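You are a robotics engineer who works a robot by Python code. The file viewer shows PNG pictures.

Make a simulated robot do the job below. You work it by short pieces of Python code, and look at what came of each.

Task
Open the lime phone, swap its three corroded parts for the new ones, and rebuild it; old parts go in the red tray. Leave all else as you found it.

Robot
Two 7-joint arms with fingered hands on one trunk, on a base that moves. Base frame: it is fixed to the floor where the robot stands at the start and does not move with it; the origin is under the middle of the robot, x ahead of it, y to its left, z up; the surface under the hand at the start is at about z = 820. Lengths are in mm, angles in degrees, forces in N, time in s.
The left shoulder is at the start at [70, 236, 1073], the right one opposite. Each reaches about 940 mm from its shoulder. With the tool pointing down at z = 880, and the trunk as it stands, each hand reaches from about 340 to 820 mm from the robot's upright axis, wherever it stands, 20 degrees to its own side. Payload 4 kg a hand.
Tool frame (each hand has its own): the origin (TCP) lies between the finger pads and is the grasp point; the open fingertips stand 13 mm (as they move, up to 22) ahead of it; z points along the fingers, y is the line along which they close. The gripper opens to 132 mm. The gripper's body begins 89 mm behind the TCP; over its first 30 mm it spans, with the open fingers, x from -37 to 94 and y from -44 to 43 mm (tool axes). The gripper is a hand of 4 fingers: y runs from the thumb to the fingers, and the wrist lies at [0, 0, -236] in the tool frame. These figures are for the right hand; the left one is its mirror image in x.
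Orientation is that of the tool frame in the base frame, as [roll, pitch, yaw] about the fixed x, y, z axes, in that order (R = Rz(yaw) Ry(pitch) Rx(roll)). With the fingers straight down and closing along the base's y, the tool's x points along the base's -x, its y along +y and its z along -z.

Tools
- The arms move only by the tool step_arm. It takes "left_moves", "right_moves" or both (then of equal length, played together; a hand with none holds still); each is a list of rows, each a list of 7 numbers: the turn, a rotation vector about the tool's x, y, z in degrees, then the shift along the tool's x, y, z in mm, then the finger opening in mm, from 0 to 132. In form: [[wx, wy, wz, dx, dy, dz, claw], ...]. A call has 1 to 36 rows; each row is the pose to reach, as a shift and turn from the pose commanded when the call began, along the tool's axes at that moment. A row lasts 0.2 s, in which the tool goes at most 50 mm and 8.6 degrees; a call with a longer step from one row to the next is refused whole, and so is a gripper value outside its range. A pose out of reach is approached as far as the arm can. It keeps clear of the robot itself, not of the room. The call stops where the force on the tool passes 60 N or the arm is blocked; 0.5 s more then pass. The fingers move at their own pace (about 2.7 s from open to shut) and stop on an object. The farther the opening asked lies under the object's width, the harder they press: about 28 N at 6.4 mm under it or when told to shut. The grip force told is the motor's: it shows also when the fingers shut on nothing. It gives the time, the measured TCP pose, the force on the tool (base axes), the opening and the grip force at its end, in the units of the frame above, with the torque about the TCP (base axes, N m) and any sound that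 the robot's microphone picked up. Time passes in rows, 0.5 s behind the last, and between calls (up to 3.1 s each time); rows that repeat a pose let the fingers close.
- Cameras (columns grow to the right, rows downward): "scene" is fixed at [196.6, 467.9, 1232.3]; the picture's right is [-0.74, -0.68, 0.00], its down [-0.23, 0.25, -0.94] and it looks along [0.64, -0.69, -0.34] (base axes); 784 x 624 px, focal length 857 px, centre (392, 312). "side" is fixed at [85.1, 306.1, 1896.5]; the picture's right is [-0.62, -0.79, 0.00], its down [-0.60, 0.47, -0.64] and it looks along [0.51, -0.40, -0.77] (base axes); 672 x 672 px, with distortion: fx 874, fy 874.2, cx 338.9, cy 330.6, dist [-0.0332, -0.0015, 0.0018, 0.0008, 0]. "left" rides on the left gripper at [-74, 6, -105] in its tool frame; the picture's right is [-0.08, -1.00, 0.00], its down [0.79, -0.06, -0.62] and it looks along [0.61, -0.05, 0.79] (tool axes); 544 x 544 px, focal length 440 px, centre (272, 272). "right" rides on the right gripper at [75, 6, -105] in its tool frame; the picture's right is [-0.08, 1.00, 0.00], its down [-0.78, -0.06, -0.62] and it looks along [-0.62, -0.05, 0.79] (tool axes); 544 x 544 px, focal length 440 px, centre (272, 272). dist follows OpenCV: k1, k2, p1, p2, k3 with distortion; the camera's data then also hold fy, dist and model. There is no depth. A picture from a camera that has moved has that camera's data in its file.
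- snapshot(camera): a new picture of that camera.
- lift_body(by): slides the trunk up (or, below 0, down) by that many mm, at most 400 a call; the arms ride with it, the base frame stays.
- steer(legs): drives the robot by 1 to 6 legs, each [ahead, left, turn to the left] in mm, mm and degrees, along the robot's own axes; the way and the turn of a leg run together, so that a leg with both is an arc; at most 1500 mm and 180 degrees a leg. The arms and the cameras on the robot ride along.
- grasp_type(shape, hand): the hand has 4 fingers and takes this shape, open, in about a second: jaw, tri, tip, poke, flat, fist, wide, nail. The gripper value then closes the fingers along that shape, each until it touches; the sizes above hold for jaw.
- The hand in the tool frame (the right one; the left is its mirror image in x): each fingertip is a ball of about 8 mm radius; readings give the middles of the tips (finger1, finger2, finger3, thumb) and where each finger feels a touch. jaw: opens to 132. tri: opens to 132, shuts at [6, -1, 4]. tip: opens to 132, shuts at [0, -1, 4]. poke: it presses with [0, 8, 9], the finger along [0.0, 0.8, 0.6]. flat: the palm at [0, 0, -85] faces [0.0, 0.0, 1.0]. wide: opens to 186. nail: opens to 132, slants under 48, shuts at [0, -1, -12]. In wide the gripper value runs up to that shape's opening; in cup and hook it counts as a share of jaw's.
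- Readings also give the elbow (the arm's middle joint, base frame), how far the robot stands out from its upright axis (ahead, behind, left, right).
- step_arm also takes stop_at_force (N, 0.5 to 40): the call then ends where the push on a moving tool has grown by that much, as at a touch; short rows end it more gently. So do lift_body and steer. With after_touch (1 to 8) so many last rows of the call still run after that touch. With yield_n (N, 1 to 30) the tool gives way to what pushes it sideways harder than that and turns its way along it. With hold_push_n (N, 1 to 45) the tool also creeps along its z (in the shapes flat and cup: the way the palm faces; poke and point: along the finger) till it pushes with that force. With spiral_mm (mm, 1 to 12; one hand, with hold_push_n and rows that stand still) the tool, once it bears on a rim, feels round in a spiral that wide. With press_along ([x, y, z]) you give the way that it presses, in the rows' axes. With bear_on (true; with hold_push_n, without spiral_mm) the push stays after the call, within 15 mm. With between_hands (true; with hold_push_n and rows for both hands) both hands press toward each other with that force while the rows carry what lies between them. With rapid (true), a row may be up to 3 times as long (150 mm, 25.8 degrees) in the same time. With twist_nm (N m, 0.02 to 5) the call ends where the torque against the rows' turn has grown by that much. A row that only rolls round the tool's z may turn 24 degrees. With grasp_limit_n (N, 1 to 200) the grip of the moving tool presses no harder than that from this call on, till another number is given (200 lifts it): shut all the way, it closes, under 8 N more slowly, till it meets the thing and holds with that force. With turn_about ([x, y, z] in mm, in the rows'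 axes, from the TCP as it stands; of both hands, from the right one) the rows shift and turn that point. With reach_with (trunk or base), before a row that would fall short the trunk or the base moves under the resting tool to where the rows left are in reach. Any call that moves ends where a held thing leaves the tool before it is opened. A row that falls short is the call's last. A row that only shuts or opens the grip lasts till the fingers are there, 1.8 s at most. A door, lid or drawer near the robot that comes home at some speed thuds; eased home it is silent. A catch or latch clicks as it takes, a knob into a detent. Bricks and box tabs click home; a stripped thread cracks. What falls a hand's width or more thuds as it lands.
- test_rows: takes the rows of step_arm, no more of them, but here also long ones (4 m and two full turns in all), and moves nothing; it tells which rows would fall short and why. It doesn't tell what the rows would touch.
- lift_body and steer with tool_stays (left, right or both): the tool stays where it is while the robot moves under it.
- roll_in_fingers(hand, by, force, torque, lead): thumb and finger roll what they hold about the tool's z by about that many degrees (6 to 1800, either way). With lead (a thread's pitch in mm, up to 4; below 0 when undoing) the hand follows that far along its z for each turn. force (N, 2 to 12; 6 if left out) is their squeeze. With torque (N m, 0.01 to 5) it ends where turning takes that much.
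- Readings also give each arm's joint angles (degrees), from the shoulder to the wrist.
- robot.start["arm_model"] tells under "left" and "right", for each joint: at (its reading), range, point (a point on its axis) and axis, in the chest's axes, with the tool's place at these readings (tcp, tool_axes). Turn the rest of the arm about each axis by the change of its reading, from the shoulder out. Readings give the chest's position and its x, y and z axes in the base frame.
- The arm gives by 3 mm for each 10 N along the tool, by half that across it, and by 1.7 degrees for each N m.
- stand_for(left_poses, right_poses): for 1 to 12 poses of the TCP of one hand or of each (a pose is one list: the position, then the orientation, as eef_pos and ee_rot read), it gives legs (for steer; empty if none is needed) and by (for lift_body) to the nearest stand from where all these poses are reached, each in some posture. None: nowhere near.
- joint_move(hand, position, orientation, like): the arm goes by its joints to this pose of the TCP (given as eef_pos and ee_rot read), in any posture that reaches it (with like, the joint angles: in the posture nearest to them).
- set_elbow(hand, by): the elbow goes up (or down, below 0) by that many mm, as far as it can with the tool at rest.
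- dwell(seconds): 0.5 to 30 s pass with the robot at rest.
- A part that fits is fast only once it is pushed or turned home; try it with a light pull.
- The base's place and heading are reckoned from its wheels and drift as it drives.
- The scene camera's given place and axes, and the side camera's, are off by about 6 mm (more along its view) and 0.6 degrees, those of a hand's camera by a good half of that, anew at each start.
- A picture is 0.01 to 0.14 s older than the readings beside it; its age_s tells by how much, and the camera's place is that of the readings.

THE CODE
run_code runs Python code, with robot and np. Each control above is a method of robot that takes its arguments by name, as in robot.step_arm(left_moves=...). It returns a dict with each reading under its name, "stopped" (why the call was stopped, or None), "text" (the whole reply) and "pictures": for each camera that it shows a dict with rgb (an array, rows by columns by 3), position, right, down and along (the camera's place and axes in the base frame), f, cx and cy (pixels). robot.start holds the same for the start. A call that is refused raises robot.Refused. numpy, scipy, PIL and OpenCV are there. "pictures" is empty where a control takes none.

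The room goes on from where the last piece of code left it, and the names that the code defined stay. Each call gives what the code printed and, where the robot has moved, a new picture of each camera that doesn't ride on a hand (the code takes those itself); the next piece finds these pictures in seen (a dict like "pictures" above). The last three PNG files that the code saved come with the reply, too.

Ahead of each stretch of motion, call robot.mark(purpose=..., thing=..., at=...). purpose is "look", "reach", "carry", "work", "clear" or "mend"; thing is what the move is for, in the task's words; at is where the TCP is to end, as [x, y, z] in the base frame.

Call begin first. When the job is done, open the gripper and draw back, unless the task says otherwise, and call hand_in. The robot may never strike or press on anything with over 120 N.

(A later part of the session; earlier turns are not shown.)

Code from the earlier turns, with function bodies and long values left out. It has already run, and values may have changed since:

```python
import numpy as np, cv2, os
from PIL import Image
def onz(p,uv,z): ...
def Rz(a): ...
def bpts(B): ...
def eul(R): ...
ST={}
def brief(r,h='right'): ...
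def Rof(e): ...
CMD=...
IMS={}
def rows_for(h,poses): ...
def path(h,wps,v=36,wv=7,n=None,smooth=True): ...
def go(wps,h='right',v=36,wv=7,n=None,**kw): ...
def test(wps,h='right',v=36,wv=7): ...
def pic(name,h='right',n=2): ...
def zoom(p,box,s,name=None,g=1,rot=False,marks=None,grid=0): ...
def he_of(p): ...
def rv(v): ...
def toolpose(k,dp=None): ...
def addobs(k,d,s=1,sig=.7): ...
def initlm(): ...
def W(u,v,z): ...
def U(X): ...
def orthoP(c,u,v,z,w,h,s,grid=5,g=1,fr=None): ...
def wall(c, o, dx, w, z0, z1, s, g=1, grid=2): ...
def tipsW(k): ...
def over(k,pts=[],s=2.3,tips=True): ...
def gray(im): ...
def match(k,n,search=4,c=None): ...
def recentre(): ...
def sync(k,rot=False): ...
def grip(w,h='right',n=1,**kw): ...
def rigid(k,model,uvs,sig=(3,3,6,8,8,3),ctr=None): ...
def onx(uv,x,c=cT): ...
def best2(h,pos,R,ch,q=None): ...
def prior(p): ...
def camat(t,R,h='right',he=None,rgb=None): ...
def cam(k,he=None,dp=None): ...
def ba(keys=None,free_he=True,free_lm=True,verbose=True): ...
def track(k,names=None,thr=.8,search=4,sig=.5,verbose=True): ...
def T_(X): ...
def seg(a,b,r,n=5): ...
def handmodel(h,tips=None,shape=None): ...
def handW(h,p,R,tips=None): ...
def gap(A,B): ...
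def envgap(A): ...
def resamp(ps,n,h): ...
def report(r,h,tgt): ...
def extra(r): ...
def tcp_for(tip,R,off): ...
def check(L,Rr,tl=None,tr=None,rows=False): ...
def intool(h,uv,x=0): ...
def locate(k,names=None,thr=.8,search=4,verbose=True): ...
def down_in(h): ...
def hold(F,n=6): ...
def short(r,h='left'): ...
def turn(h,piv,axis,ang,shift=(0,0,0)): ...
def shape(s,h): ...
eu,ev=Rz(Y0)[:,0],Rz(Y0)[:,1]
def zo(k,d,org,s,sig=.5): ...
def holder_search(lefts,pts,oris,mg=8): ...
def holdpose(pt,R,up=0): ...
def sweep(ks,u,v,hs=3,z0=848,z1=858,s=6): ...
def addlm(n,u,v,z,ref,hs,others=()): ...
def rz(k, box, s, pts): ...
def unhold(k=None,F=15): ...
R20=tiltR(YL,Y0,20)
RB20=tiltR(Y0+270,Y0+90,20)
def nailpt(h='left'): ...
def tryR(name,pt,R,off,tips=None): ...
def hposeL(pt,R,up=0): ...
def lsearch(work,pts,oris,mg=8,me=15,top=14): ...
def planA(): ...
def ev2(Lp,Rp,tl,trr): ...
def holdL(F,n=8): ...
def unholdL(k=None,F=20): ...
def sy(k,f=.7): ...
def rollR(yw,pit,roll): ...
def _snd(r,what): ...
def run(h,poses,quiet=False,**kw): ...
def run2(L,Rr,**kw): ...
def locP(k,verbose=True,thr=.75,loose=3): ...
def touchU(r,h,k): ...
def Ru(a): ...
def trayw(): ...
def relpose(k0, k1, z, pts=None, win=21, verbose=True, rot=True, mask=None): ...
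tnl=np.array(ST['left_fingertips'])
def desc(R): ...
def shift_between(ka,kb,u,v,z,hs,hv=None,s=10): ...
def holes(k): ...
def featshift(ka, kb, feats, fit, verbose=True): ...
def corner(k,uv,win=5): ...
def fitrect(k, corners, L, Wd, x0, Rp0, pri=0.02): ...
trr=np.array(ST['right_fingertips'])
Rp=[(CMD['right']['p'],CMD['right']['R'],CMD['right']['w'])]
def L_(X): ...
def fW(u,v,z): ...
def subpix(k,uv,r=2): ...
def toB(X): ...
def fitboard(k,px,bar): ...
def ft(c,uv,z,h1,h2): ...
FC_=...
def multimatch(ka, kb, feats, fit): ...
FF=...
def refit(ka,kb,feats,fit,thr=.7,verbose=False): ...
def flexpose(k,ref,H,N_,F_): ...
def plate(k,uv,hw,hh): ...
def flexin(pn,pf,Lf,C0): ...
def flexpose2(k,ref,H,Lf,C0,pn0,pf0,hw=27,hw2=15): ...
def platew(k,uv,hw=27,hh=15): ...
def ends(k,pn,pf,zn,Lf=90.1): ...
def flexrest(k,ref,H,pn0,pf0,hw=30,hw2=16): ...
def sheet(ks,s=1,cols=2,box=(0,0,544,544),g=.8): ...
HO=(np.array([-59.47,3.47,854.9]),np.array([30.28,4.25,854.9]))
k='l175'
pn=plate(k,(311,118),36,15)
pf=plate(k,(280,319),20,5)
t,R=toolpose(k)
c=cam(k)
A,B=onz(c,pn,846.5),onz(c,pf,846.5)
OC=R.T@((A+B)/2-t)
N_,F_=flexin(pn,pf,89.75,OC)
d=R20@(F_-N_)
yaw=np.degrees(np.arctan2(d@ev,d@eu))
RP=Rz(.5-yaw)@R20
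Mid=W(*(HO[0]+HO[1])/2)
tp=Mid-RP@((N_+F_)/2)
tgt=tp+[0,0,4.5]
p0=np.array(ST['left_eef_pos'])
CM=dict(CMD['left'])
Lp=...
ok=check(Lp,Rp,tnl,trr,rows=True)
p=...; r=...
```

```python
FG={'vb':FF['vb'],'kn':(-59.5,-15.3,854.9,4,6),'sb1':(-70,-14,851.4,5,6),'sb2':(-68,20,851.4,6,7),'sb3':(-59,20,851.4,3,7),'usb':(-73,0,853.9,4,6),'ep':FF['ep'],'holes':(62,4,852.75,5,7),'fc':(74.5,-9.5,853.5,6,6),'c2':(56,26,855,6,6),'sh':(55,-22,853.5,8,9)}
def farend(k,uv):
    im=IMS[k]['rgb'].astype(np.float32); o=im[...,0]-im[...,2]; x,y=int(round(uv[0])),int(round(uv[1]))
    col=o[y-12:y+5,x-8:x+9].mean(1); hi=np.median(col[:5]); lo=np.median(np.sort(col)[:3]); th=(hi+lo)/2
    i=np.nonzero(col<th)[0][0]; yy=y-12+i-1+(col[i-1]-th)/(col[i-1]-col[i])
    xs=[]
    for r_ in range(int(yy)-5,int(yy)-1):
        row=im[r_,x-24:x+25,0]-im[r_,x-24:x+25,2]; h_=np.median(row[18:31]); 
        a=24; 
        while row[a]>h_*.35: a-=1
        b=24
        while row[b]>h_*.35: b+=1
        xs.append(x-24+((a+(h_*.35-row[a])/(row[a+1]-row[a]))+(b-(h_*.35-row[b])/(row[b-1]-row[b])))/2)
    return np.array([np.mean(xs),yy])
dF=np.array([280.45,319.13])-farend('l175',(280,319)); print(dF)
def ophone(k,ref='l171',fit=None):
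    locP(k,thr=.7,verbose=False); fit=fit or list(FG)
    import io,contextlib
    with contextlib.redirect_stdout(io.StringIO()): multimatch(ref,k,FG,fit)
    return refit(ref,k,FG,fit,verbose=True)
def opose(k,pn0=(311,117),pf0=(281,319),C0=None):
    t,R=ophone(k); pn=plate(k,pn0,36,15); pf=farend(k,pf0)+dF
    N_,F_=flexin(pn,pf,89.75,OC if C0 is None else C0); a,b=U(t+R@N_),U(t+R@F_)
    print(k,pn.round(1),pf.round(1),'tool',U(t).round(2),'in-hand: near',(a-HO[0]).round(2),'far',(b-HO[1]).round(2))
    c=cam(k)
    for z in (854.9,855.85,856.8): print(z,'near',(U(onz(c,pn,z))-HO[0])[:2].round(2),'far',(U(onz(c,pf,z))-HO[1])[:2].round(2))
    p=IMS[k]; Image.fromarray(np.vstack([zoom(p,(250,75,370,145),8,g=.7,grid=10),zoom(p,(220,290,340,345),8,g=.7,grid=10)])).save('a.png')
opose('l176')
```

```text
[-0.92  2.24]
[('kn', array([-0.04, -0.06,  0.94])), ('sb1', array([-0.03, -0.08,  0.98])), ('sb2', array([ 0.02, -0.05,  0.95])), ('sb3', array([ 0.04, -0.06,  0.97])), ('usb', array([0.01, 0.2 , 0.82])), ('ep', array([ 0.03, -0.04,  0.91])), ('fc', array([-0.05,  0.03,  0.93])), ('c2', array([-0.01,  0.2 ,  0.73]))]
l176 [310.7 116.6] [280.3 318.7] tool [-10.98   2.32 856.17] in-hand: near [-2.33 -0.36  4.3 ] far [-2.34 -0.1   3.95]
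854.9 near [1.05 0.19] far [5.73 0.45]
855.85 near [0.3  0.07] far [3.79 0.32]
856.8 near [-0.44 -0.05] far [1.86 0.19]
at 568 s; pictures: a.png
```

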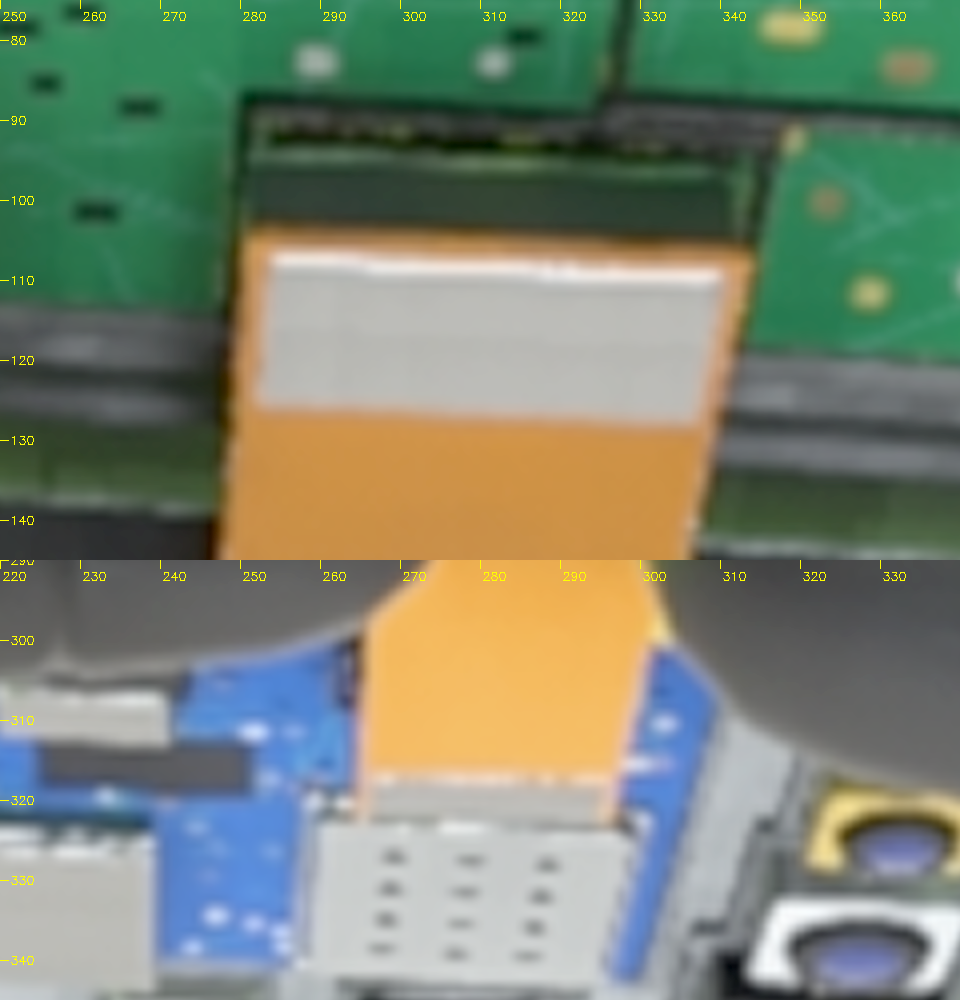

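```python
p0=CMD['left']['p'].copy(); R0=CMD['left']['R'].copy()
t1=p0+eu*2.0+ev*.2+[0,0,-2.0]
r=run('left',[(p0+eu*1.6+ev*.2+[0,0,-.8],R0,0.),(t1,R0,0.),(t1,R0,0.)],quiet=True); short(r)
pic('l177','left',5); opose('l177')
```

```text
U [ -8.2   3.6 853.1] F [0.0, -0.9, 0.0] w 5.5 g 1.8 oF 0.7 ['left_touch: [-, [-2.9, 5.0, -2.8], -, [-2.8, -7.8, -3.7]]']
[('kn', array([-0.04, -0.07,  0.95])), ('sb1', array([-0.03, -0.09,  0.98])), ('sb2', array([ 0.01, -0.07,  0.95])), ('sb3', array([ 0.04, -0.07,  0.97])), ('usb', array([0.02, 0.23, 0.81])), ('ep', array([ 0.05, -0.03,  0.89])), ('fc', array([-0.08,  0.05,  0.93])), ('c2', array([-0.01,  0.19,  0.75]))]
l177 [309.5 114.6] [280.5 319.7] tool [ -8.54   2.98 853.75] in-hand: near [0.03 0.03 1.46] far [0.02 0.66 1.96]
854.9 near [1.17 0.21] far [4.05 0.94]
855.85 near [0.43 0.09] far [2.1 0.8]
856.8 near [-0.31 -0.02] far [0.15 0.67]
at 569 s; pictures: scene, side, a.png
```

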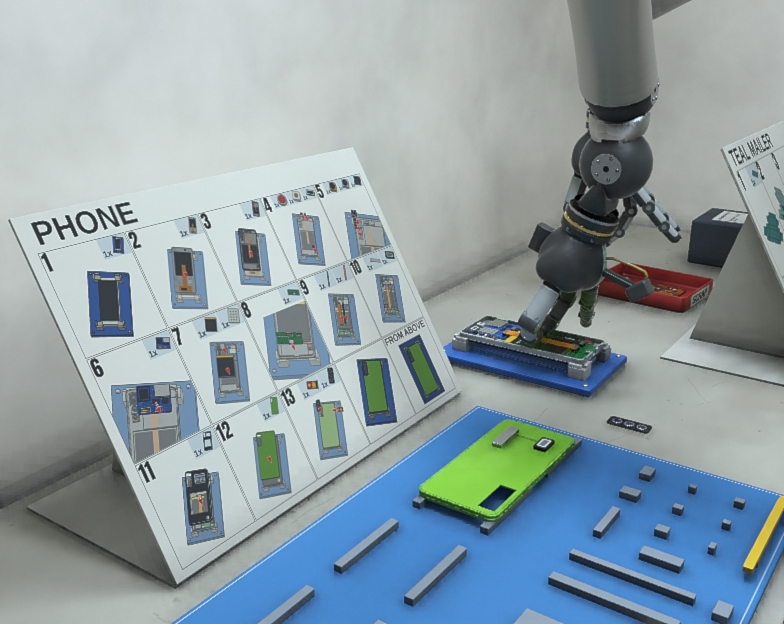

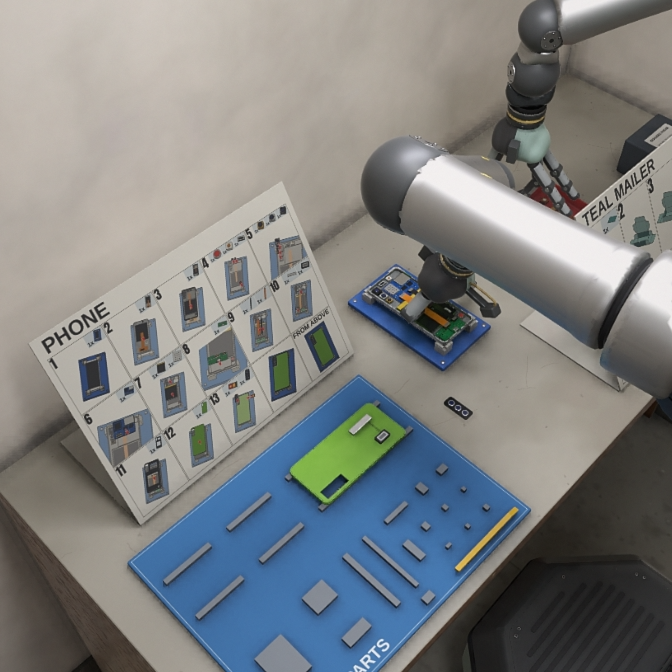

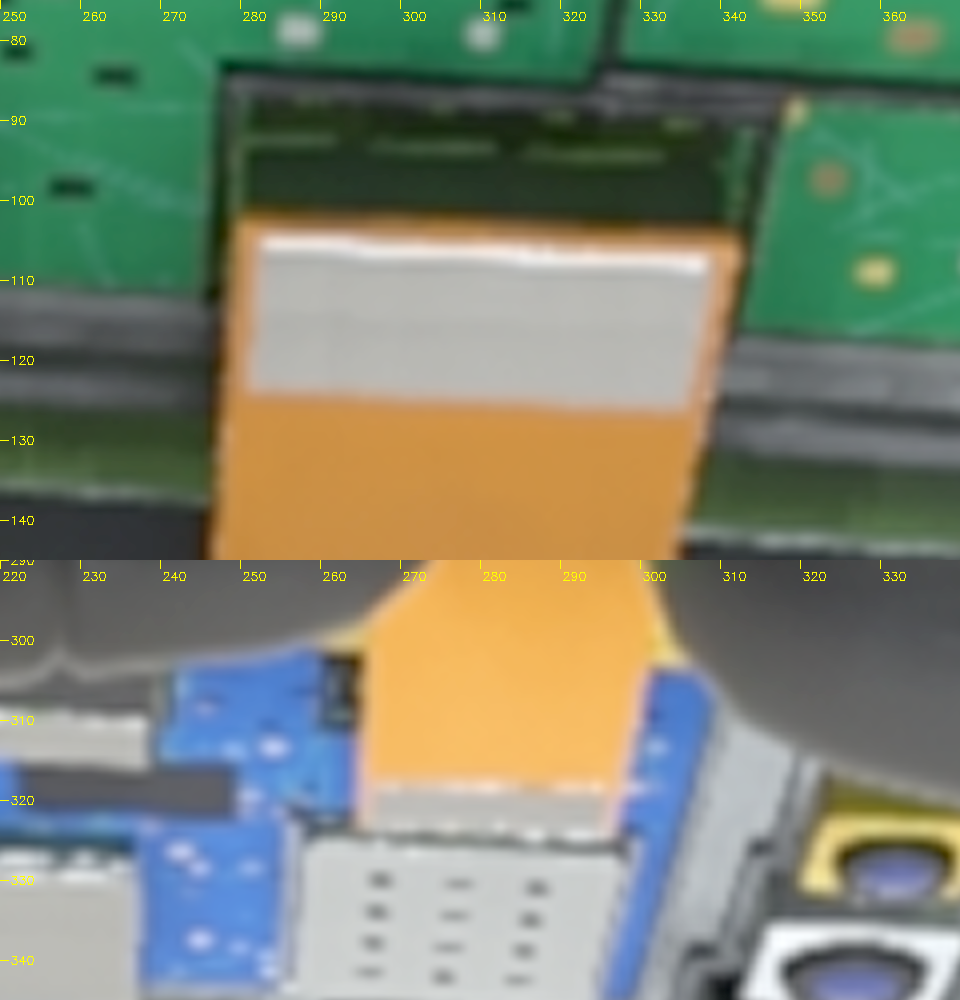

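```python
robot.mark(purpose='work',thing='orange flex cable',at=(np.array(ST['left_eef_pos'])+[0,0,-1.7]).round(1).tolist())
p0=CMD['left']['p'].copy(); R0=CMD['left']['R'].copy()
r=run('left',[(p0,R0,0.)]*3+[(p0-ev*.2,R0,0.),(p0-ev*.4,R0,0.),(p0-ev*.4,R0,0.),(p0-ev*.4,R0,0.)],quiet=True,hold_push_n=2,press_along=down_in('left')); short(r)
pic('l178','left',5); opose('l178')
```

```text
U [ -8.8   2.2 853. ] F [-0.5, -0.4, 1.1] w 5.2 g 1.7 oF 0.8 ['left_mean force: [-0.22, 0.37, 2.04]', 'left_touch: [-, [-2.2, 5.3, -2.3], -, [-2.5, -7.0, -3.8]]']
[('kn', array([-0.04, -0.08,  0.96])), ('sb1', array([-0.03, -0.09,  0.98])), ('sb2', array([ 0.02, -0.07,  0.96])), ('sb3', array([ 0.05, -0.07,  0.97])), ('usb', array([0.01, 0.24, 0.81])), ('ep', array([-0.  ,  0.01,  0.91])), ('holes', array([-0.02, -0.01,  0.83])), ('fc', array([0.  , 0.05, 0.95])), ('c2', array([-0.02,  0.17,  0.77]))]
l178 [308.6 118.2] [280.3 319.2] tool [ -8.77   2.95 852.64] in-hand: near [ 0.3  -0.08  0.77] far [0.29 0.57 0.42]
854.9 near [0.91 0.02] far [1.14 0.63]
855.85 near [ 0.16 -0.1 ] far [-0.8   0.49]
856.8 near [-0.59 -0.21] far [-2.74  0.36]
at 571 s; pictures: scene, side, a.png
```

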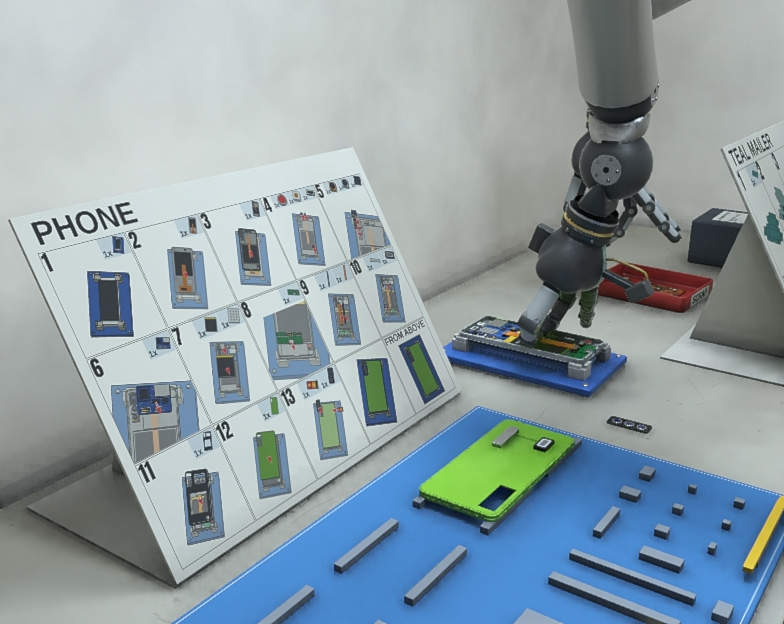

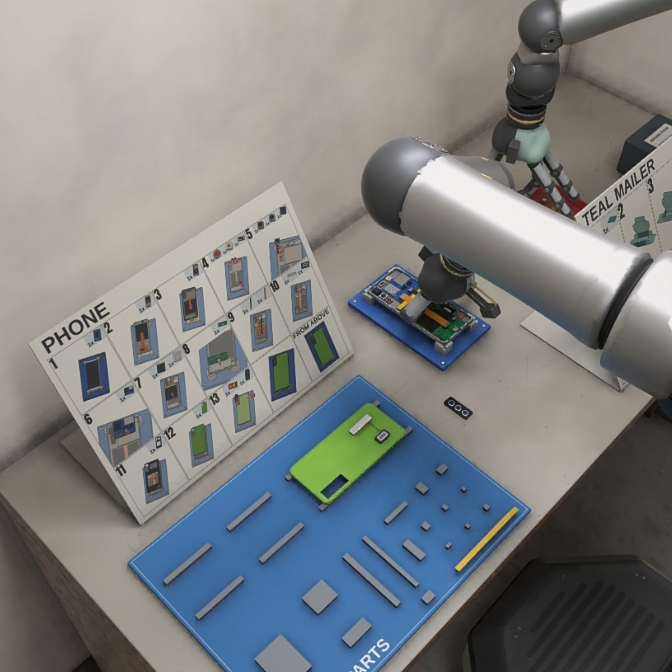

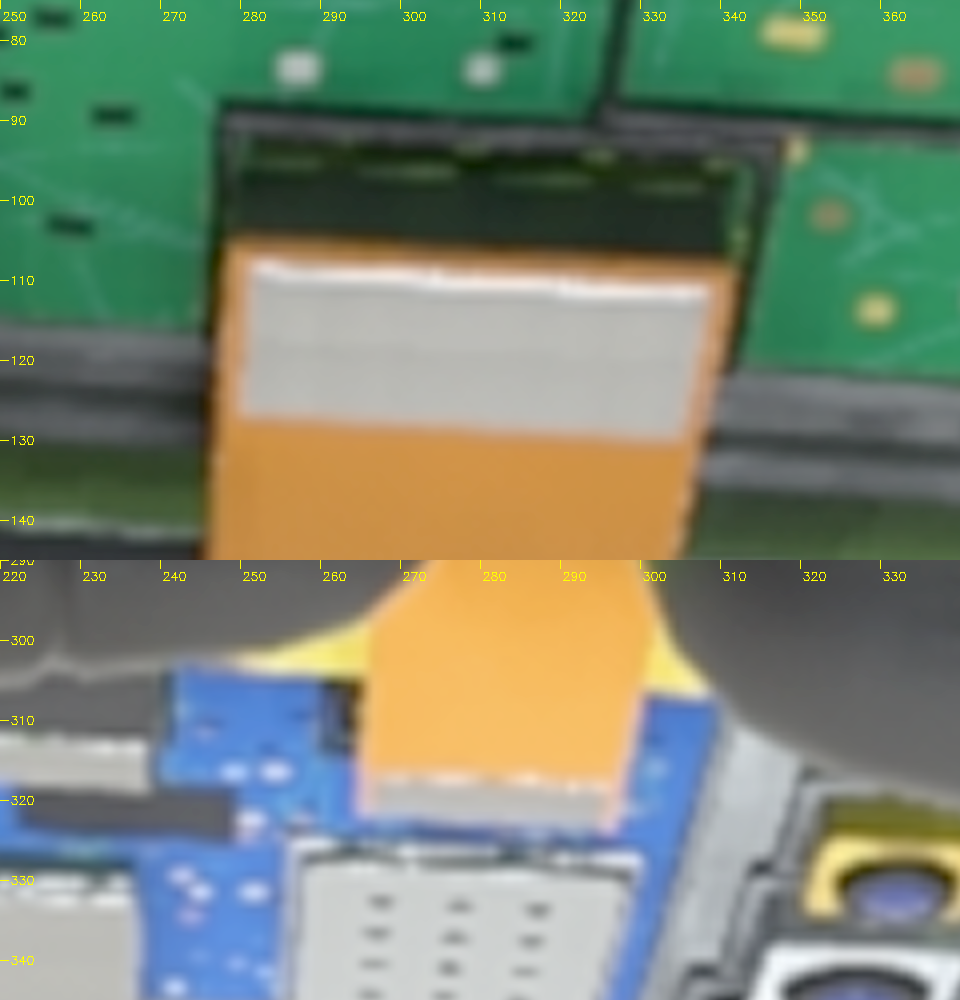

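```python
p0=CMD['left']['p'].copy(); R0=CMD['left']['R'].copy()
d=-ev*.3-eu*.3
r=run('left',[(p0+d*.5,R0,0.),(p0+d,R0,0.),(p0+d,R0,0.),(p0+d,R0,0.),(p0+d,R0,0.)],quiet=True,hold_push_n=2.5,press_along=down_in('left')); short(r)
pic('l179','left',5); opose('l179',(309,118))
```

```text
U [ -9.    1.8 853. ] F [-0.3, 1.4, 2.5] w 5.2 g 1.5 oF -0.6 ['left_mean force: [0.15, 0.49, 2.31]', 'left_touch: [-, [-2.8, 4.9, -3.6], -, [-3.0, -7.3, -4.4]]']
[('kn', array([-0.03, -0.06,  0.96])), ('sb1', array([-0.03, -0.09,  0.98])), ('sb2', array([ 0.02, -0.07,  0.95])), ('sb3', array([ 0.05, -0.06,  0.97])), ('usb', array([0.  , 0.22, 0.82])), ('ep', array([ 0.02, -0.01,  0.9 ])), ('holes', array([-0.04,  0.04,  0.75])), ('fc', array([-0.04, -0.05,  0.94])), ('c2', array([-0.01,  0.21,  0.75]))]
l179 [308.7 118.4] [280.5 319.4] tool [ -8.89   2.72 852.61] in-hand: near [ 0.26 -0.29  0.68] far [0.25 0.43 0.45]
854.9 near [ 0.8  -0.21] far [1.18 0.49]
855.85 near [ 0.05 -0.32] far [-0.77  0.36]
856.8 near [-0.71 -0.44] far [-2.72  0.22]
at 572 s; pictures: scene, side, a.png
```

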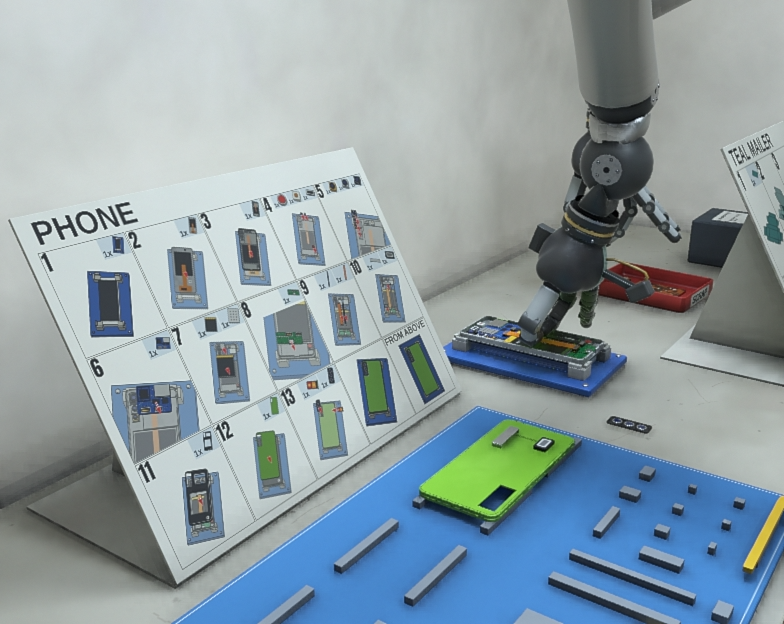

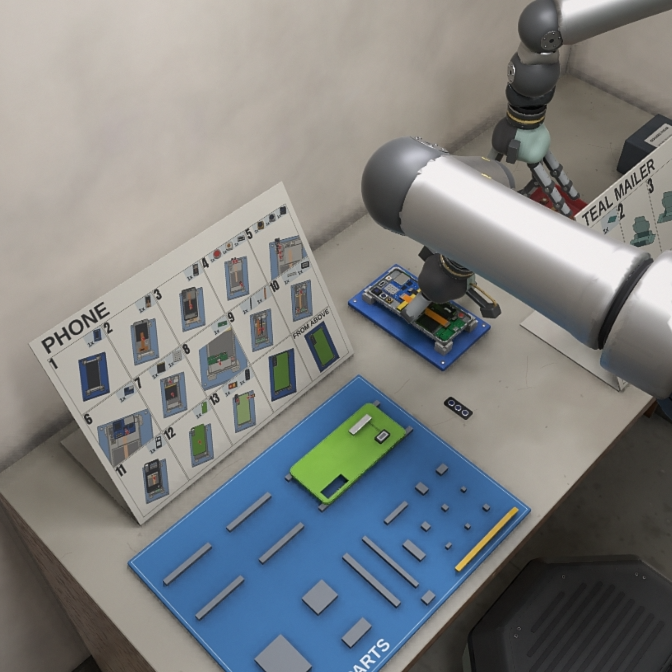

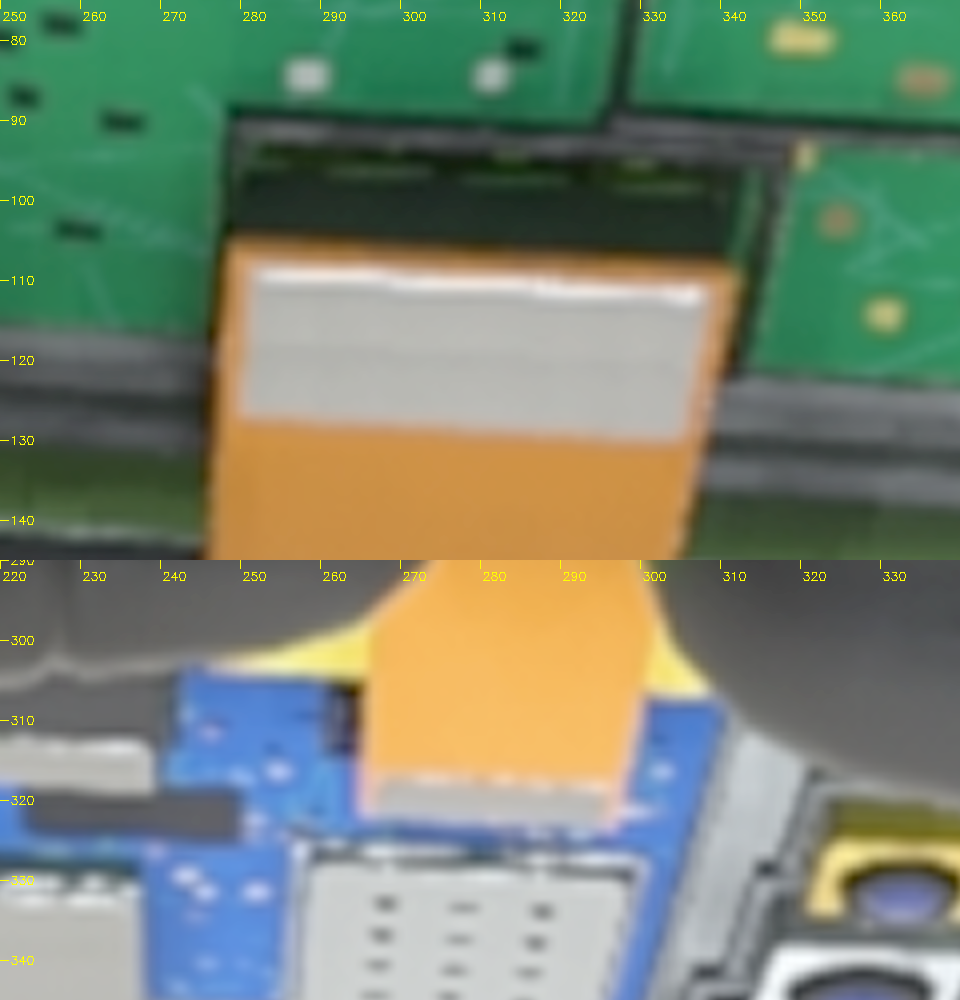

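```python
rows=[]
for k in ['l61','l179']:
    c=cam(k)
    rows.append(np.hstack([orthoP(c,-59.4,4,852.3,24,18,20,grid=2,g=.6),orthoP(c,32,4,854.9,24,18,20,grid=2,g=.7)]))
k='l171'; c=cam(k); rows.append(np.hstack([orthoP(c,-59.4,4,852.3,24,18,20,grid=2,g=.6),orthoP(cam('l138') if 'l138' in IMS else c,32,4,852.3,24,18,20,grid=2,g=.7)]))
Image.fromarray(np.vstack(rows)).save('a.png')
```

```text
at 572 s; pictures: a.png
```

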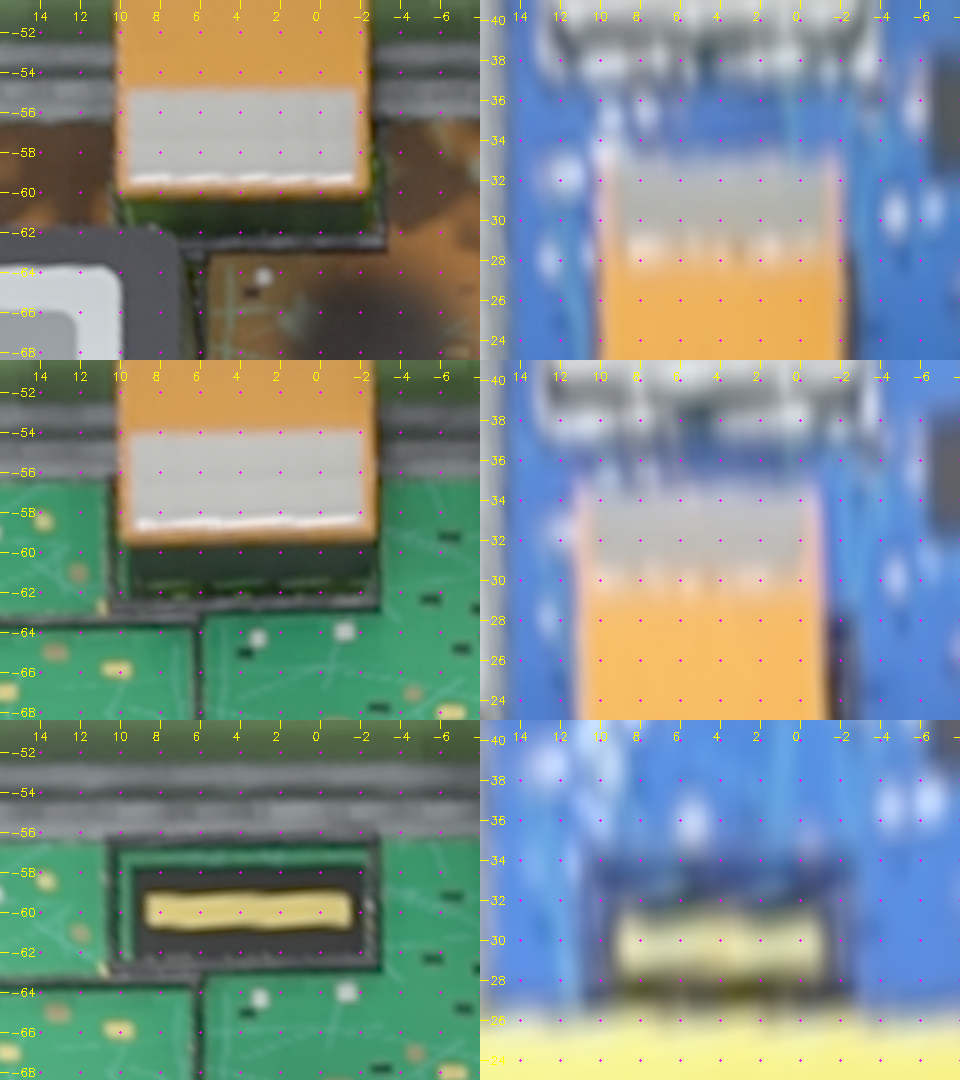

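```python
p0=CMD['left']['p'].copy(); R0=CMD['left']['R'].copy()
d=ev*.25-eu*.45
r=run('left',[(p0+d*.5,R0,0.),(p0+d,R0,0.),(p0+d,R0,0.),(p0+d,R0,0.)],quiet=True,hold_push_n=1.3,press_along=down_in('left')); short(r)
def ocmp(k):
    rows=[]
    for kk in ['l61',k]:
        c=cam(kk); rows.append(np.hstack([orthoP(c,-59.4,4,852.3,24,18,20,grid=2,g=.6),orthoP(c,32,4,854.9,24,18,20,grid=2,g=.7)]))
    Image.fromarray(np.vstack(rows)).save('a.png')
HO=(HO[0],np.array([30.1,3.65,854.9]))
pic('l180','left',5); opose('l180',(309,118)); ocmp('l180')
```

```text
U [ -9.5   1.7 851.2] F [-0.4, 0.1, 3.1] w 5.2 g 1.3 oF 0.2 ['left_mean force: [0.36, -0.12, 1.08]', 'left_touch: [-, [-1.2, 4.3, -3.0], -, [-3.5, -7.0, -4.2]]']
[('kn', array([-0.03, -0.08,  0.95])), ('sb1', array([-0.02, -0.08,  0.98])), ('sb2', array([ 0.02, -0.07,  0.95])), ('sb3', array([ 0.04, -0.07,  0.97])), ('usb', array([0.01, 0.22, 0.81])), ('ep', array([ 0.01, -0.03,  0.89])), ('fc', array([-0.07,  0.01,  0.92])), ('c2', array([-0.  ,  0.22,  0.76]))]
l180 [309.  118.4] [280.3 319.3] tool [ -9.06   2.67 852.59] in-hand: near [ 0.07 -0.29  0.67] far [0.24 0.86 0.4 ]
854.9 near [ 0.61 -0.21] far [1.07 0.92]
855.85 near [-0.14 -0.32] far [-0.87  0.79]
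856.8 near [-0.9  -0.44] far [-2.82  0.66]
at 573 s; pictures: scene, side, a.png
```

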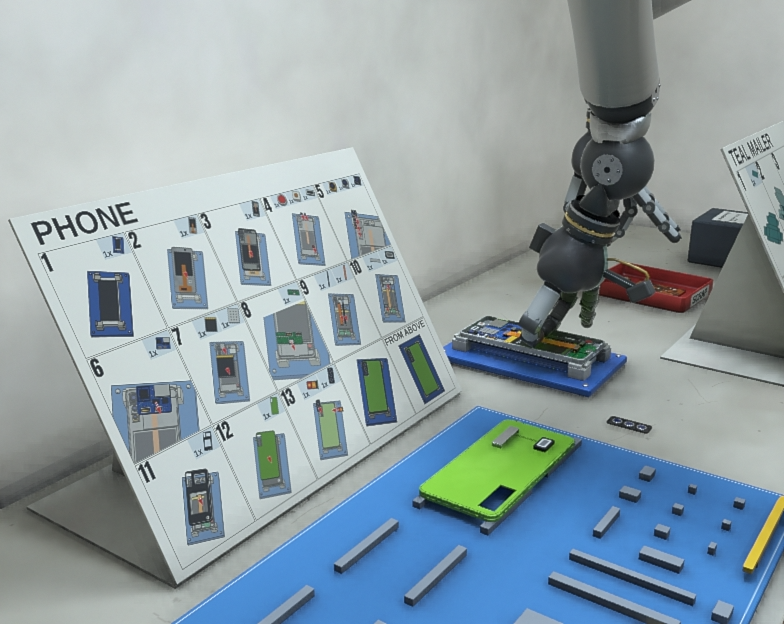

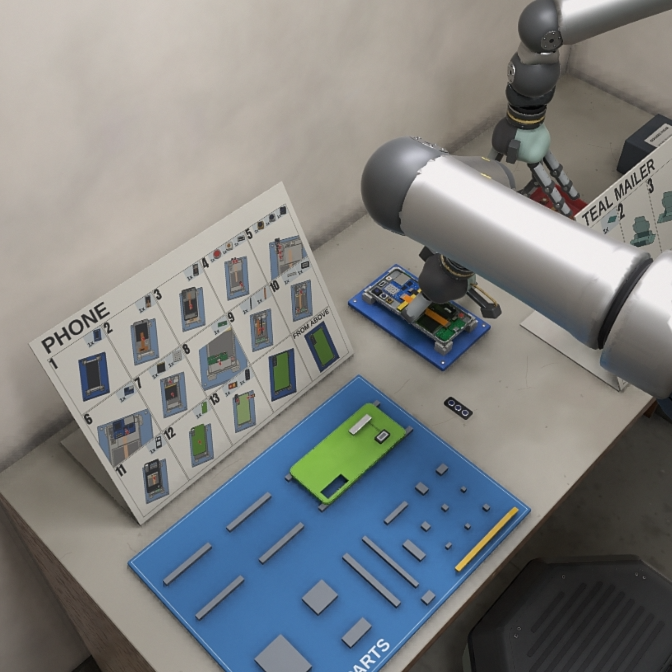

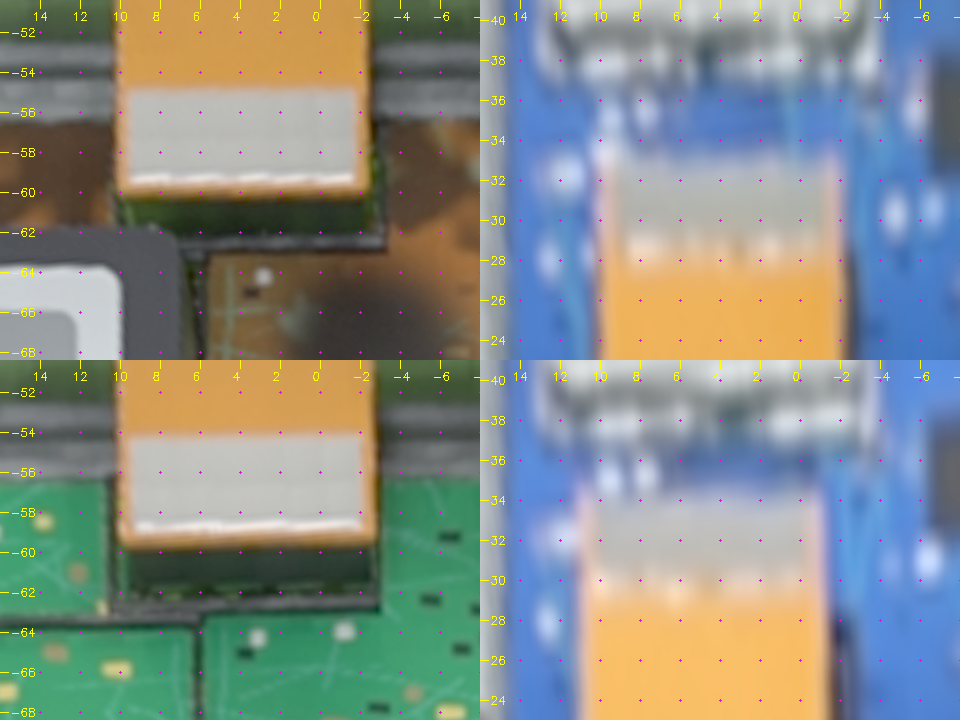

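```python
p0=CMD['left']['p'].copy(); R0=CMD['left']['R'].copy()
d=ev*.45-eu*.05
r=run('left',[(p0+d*.5,R0,0.),(p0+d,R0,0.),(p0+d,R0,0.),(p0+d,R0,0.)],quiet=True,hold_push_n=1.2,press_along=down_in('left')); short(r)
pic('l181','left',5); opose('l181',(309,118)); ocmp('l181')
```

```text
U [ -9.2   2.1 851.2] F [0.0, -0.2, 2.6] w 5.2 g 1.2 oF -0.1 ['left_mean force: [-0.03, -0.25, 1.91]', 'left_touch: [-, [-2.5, 5.4, -3.1], -, [-3.2, -6.9, -4.4]]']
[('kn', array([-0.03, -0.07,  0.95])), ('sb1', array([-0.03, -0.09,  0.98])), ('sb2', array([ 0.03, -0.07,  0.95])), ('sb3', array([ 0.04, -0.07,  0.97])), ('usb', array([0.  , 0.23, 0.8 ])), ('ep', array([-0.01,  0.01,  0.91])), ('holes', array([-0.02, -0.01,  0.82])), ('fc', array([0.02, 0.03, 0.94])), ('c2', array([-0.04,  0.17,  0.74]))]
l181 [308.4 118.7] [280.3 319.2] tool [ -8.88   3.01 852.65] in-hand: near [ 0.29 -0.03  0.78] far [0.46 1.22 0.42]
854.9 near [0.91 0.07] far [1.31 1.27]
855.85 near [ 0.16 -0.05] far [-0.63  1.14]
856.8 near [-0.6  -0.16] far [-2.58  1.01]
at 574 s; pictures: scene, side, a.png
```

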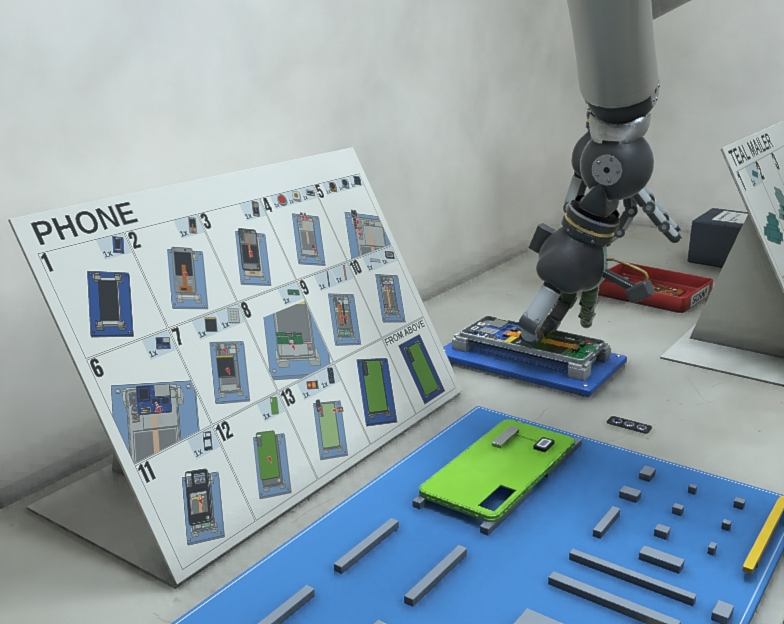

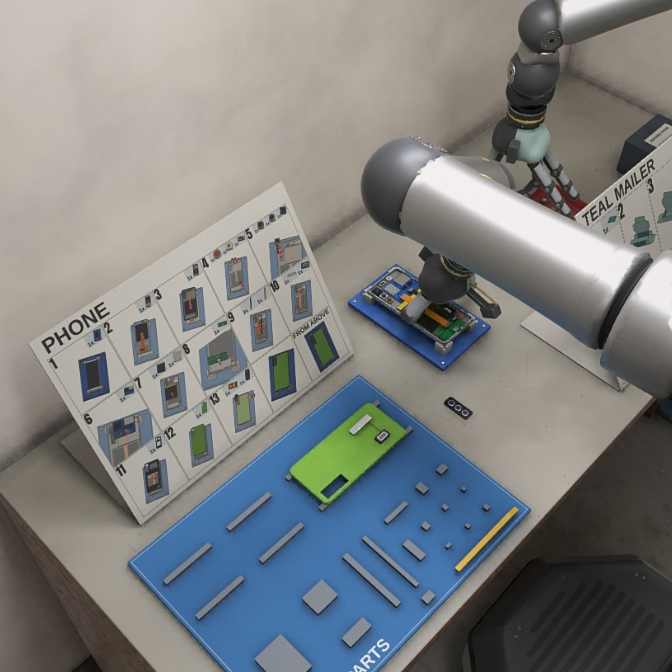

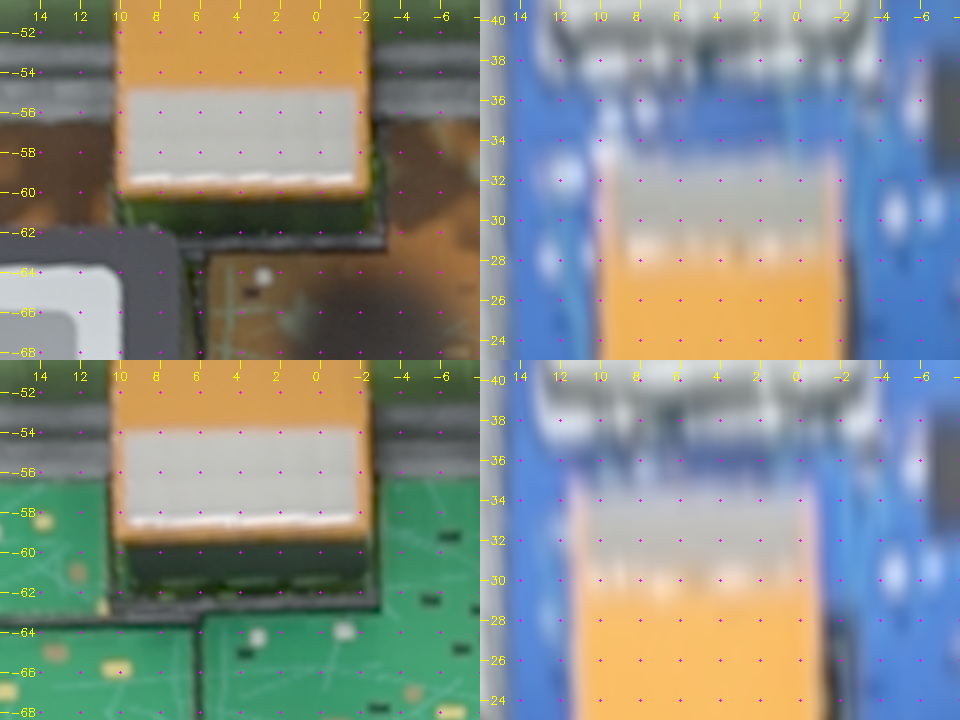

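```python
p0=CMD['left']['p'].copy(); R0=CMD['left']['R'].copy()
C=p0+(W(*HO[0])-toolpose('l181')[0])
def yawabout(p0,R0,C,a,d=0): return (C+Rz(a)@(p0-C)+d,Rz(a)@R0,0.)
ps=[yawabout(p0,R0,C,-.4,-eu*.1),yawabout(p0,R0,C,-.8,-eu*.25)]
r=run('left',ps+[ps[-1]]*3,quiet=True,hold_push_n=1.5,press_along=down_in('left')); short(r)
pic('l182','left',5); opose('l182',(309,118)); ocmp('l182')
```

```text
U [ -9.4   1.7 851.1] F [-0.2, 0.0, 2.1] w 5.2 g 1.6 oF 0.6 ['left_mean force: [-0.25, -0.19, 1.55]', 'left_touch: [-, [-1.3, 4.6, -2.8], -, [-3.0, -7.1, -4.4]]']
[('kn', array([-0.04, -0.07,  0.94])), ('sb1', array([-0.03, -0.1 ,  0.98])), ('sb2', array([ 0.02, -0.08,  0.95])), ('sb3', array([ 0.05, -0.07,  0.97])), ('usb', array([0.  , 0.24, 0.82])), ('ep', array([-0.01, -0.02,  0.92])), ('fc', array([-0.05,  0.  ,  0.94])), ('c2', array([0.  , 0.23, 0.76]))]
l182 [309.4 119.9] [280.  319.1] tool [ -9.06   2.62 852.57] in-hand: near [0.27 0.2  0.92] far [0.45 0.38 0.14]
854.9 near [1.   0.31] far [0.74 0.4 ]
855.85 near [0.24 0.2 ] far [-1.2   0.29]
856.8 near [-0.51  0.09] far [-3.13  0.17]
at 576 s; pictures: scene, side, a.png
```

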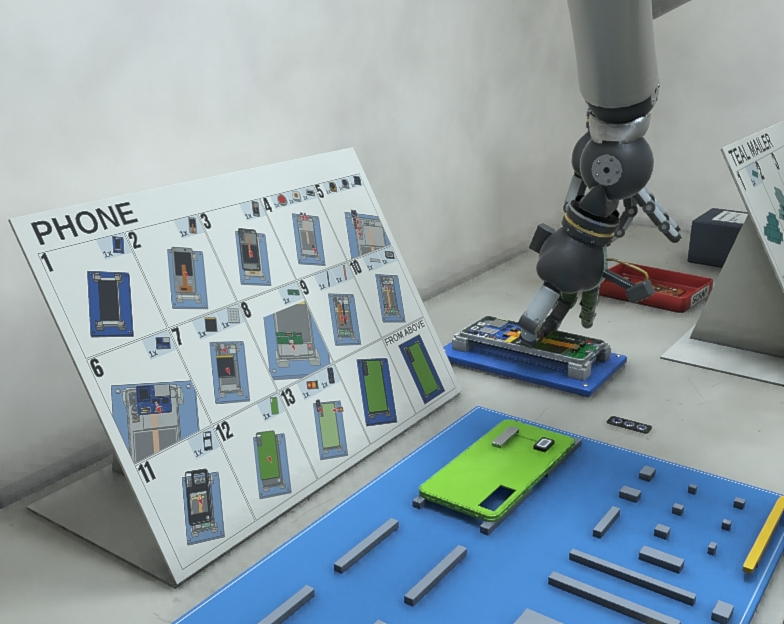

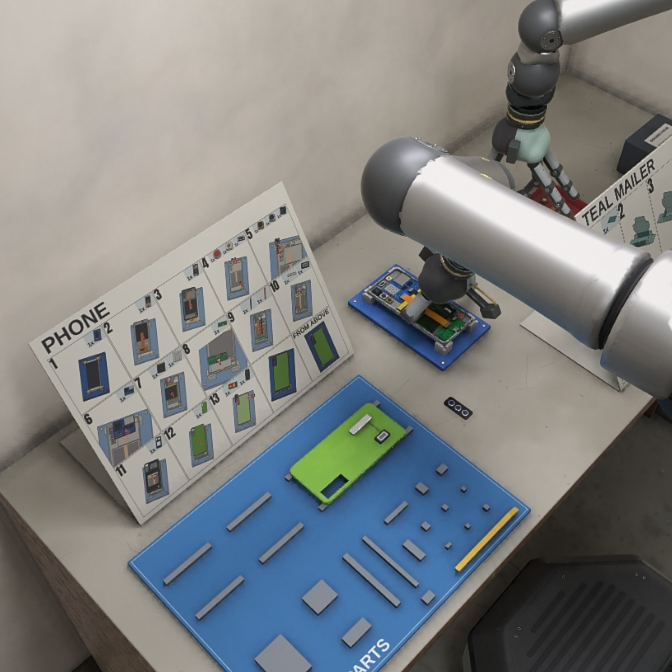

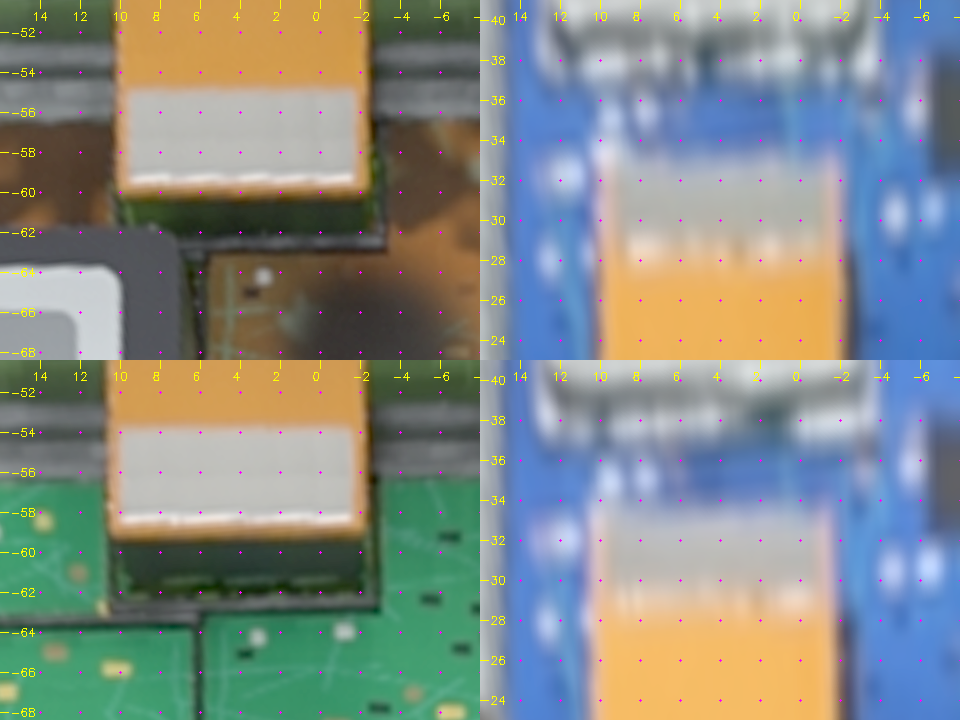

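```python
p0=CMD['left']['p'].copy(); R0=CMD['left']['R'].copy()
d=-ev*.25-eu*.5
r=run('left',[(p0+d*.5,R0,0.),(p0+d,R0,0.),(p0+d,R0,0.),(p0+d,R0,0.),(p0+d,R0,0.)],quiet=True,hold_push_n=2.2,press_along=down_in('left')); short(r)
pic('l183','left',5); opose('l183',(309,118)); ocmp('l183')
```

```text
U [ -9.7   1.3 851.1] F [0.5, 0.9, 3.5] w 5.3 g 2.1 oF -0.5 ['left_mean force: [0.61, 0.25, 2.31]', 'left_touch: [-, [-1.8, 4.9, -3.5], -, [-3.0, -6.9, -3.8]]']
[('kn', array([-0.02, -0.08,  0.95])), ('sb1', array([-0.04, -0.08,  0.98])), ('sb2', array([ 0.02, -0.07,  0.96])), ('sb3', array([ 0.05, -0.07,  0.97])), ('usb', array([0.  , 0.23, 0.81])), ('ep', array([-0.03, -0.02,  0.92])), ('holes', array([-0.01,  0.03,  0.84])), ('fc', array([-0.03, -0.01,  0.95])), ('c2', array([0.02, 0.2 , 0.77]))]
l183 [308.9 119.5] [280.6 319.4] tool [ -9.29   2.17 852.52] in-hand: near [ 0.04 -0.33  0.73] far [0.22 0.16 0.22]
854.9 near [ 0.63 -0.25] far [0.67 0.19]
855.85 near [-0.13 -0.36] far [-1.27  0.07]
856.8 near [-0.89 -0.47] far [-3.21 -0.05]
at 577 s; pictures: scene, side, a.png
```

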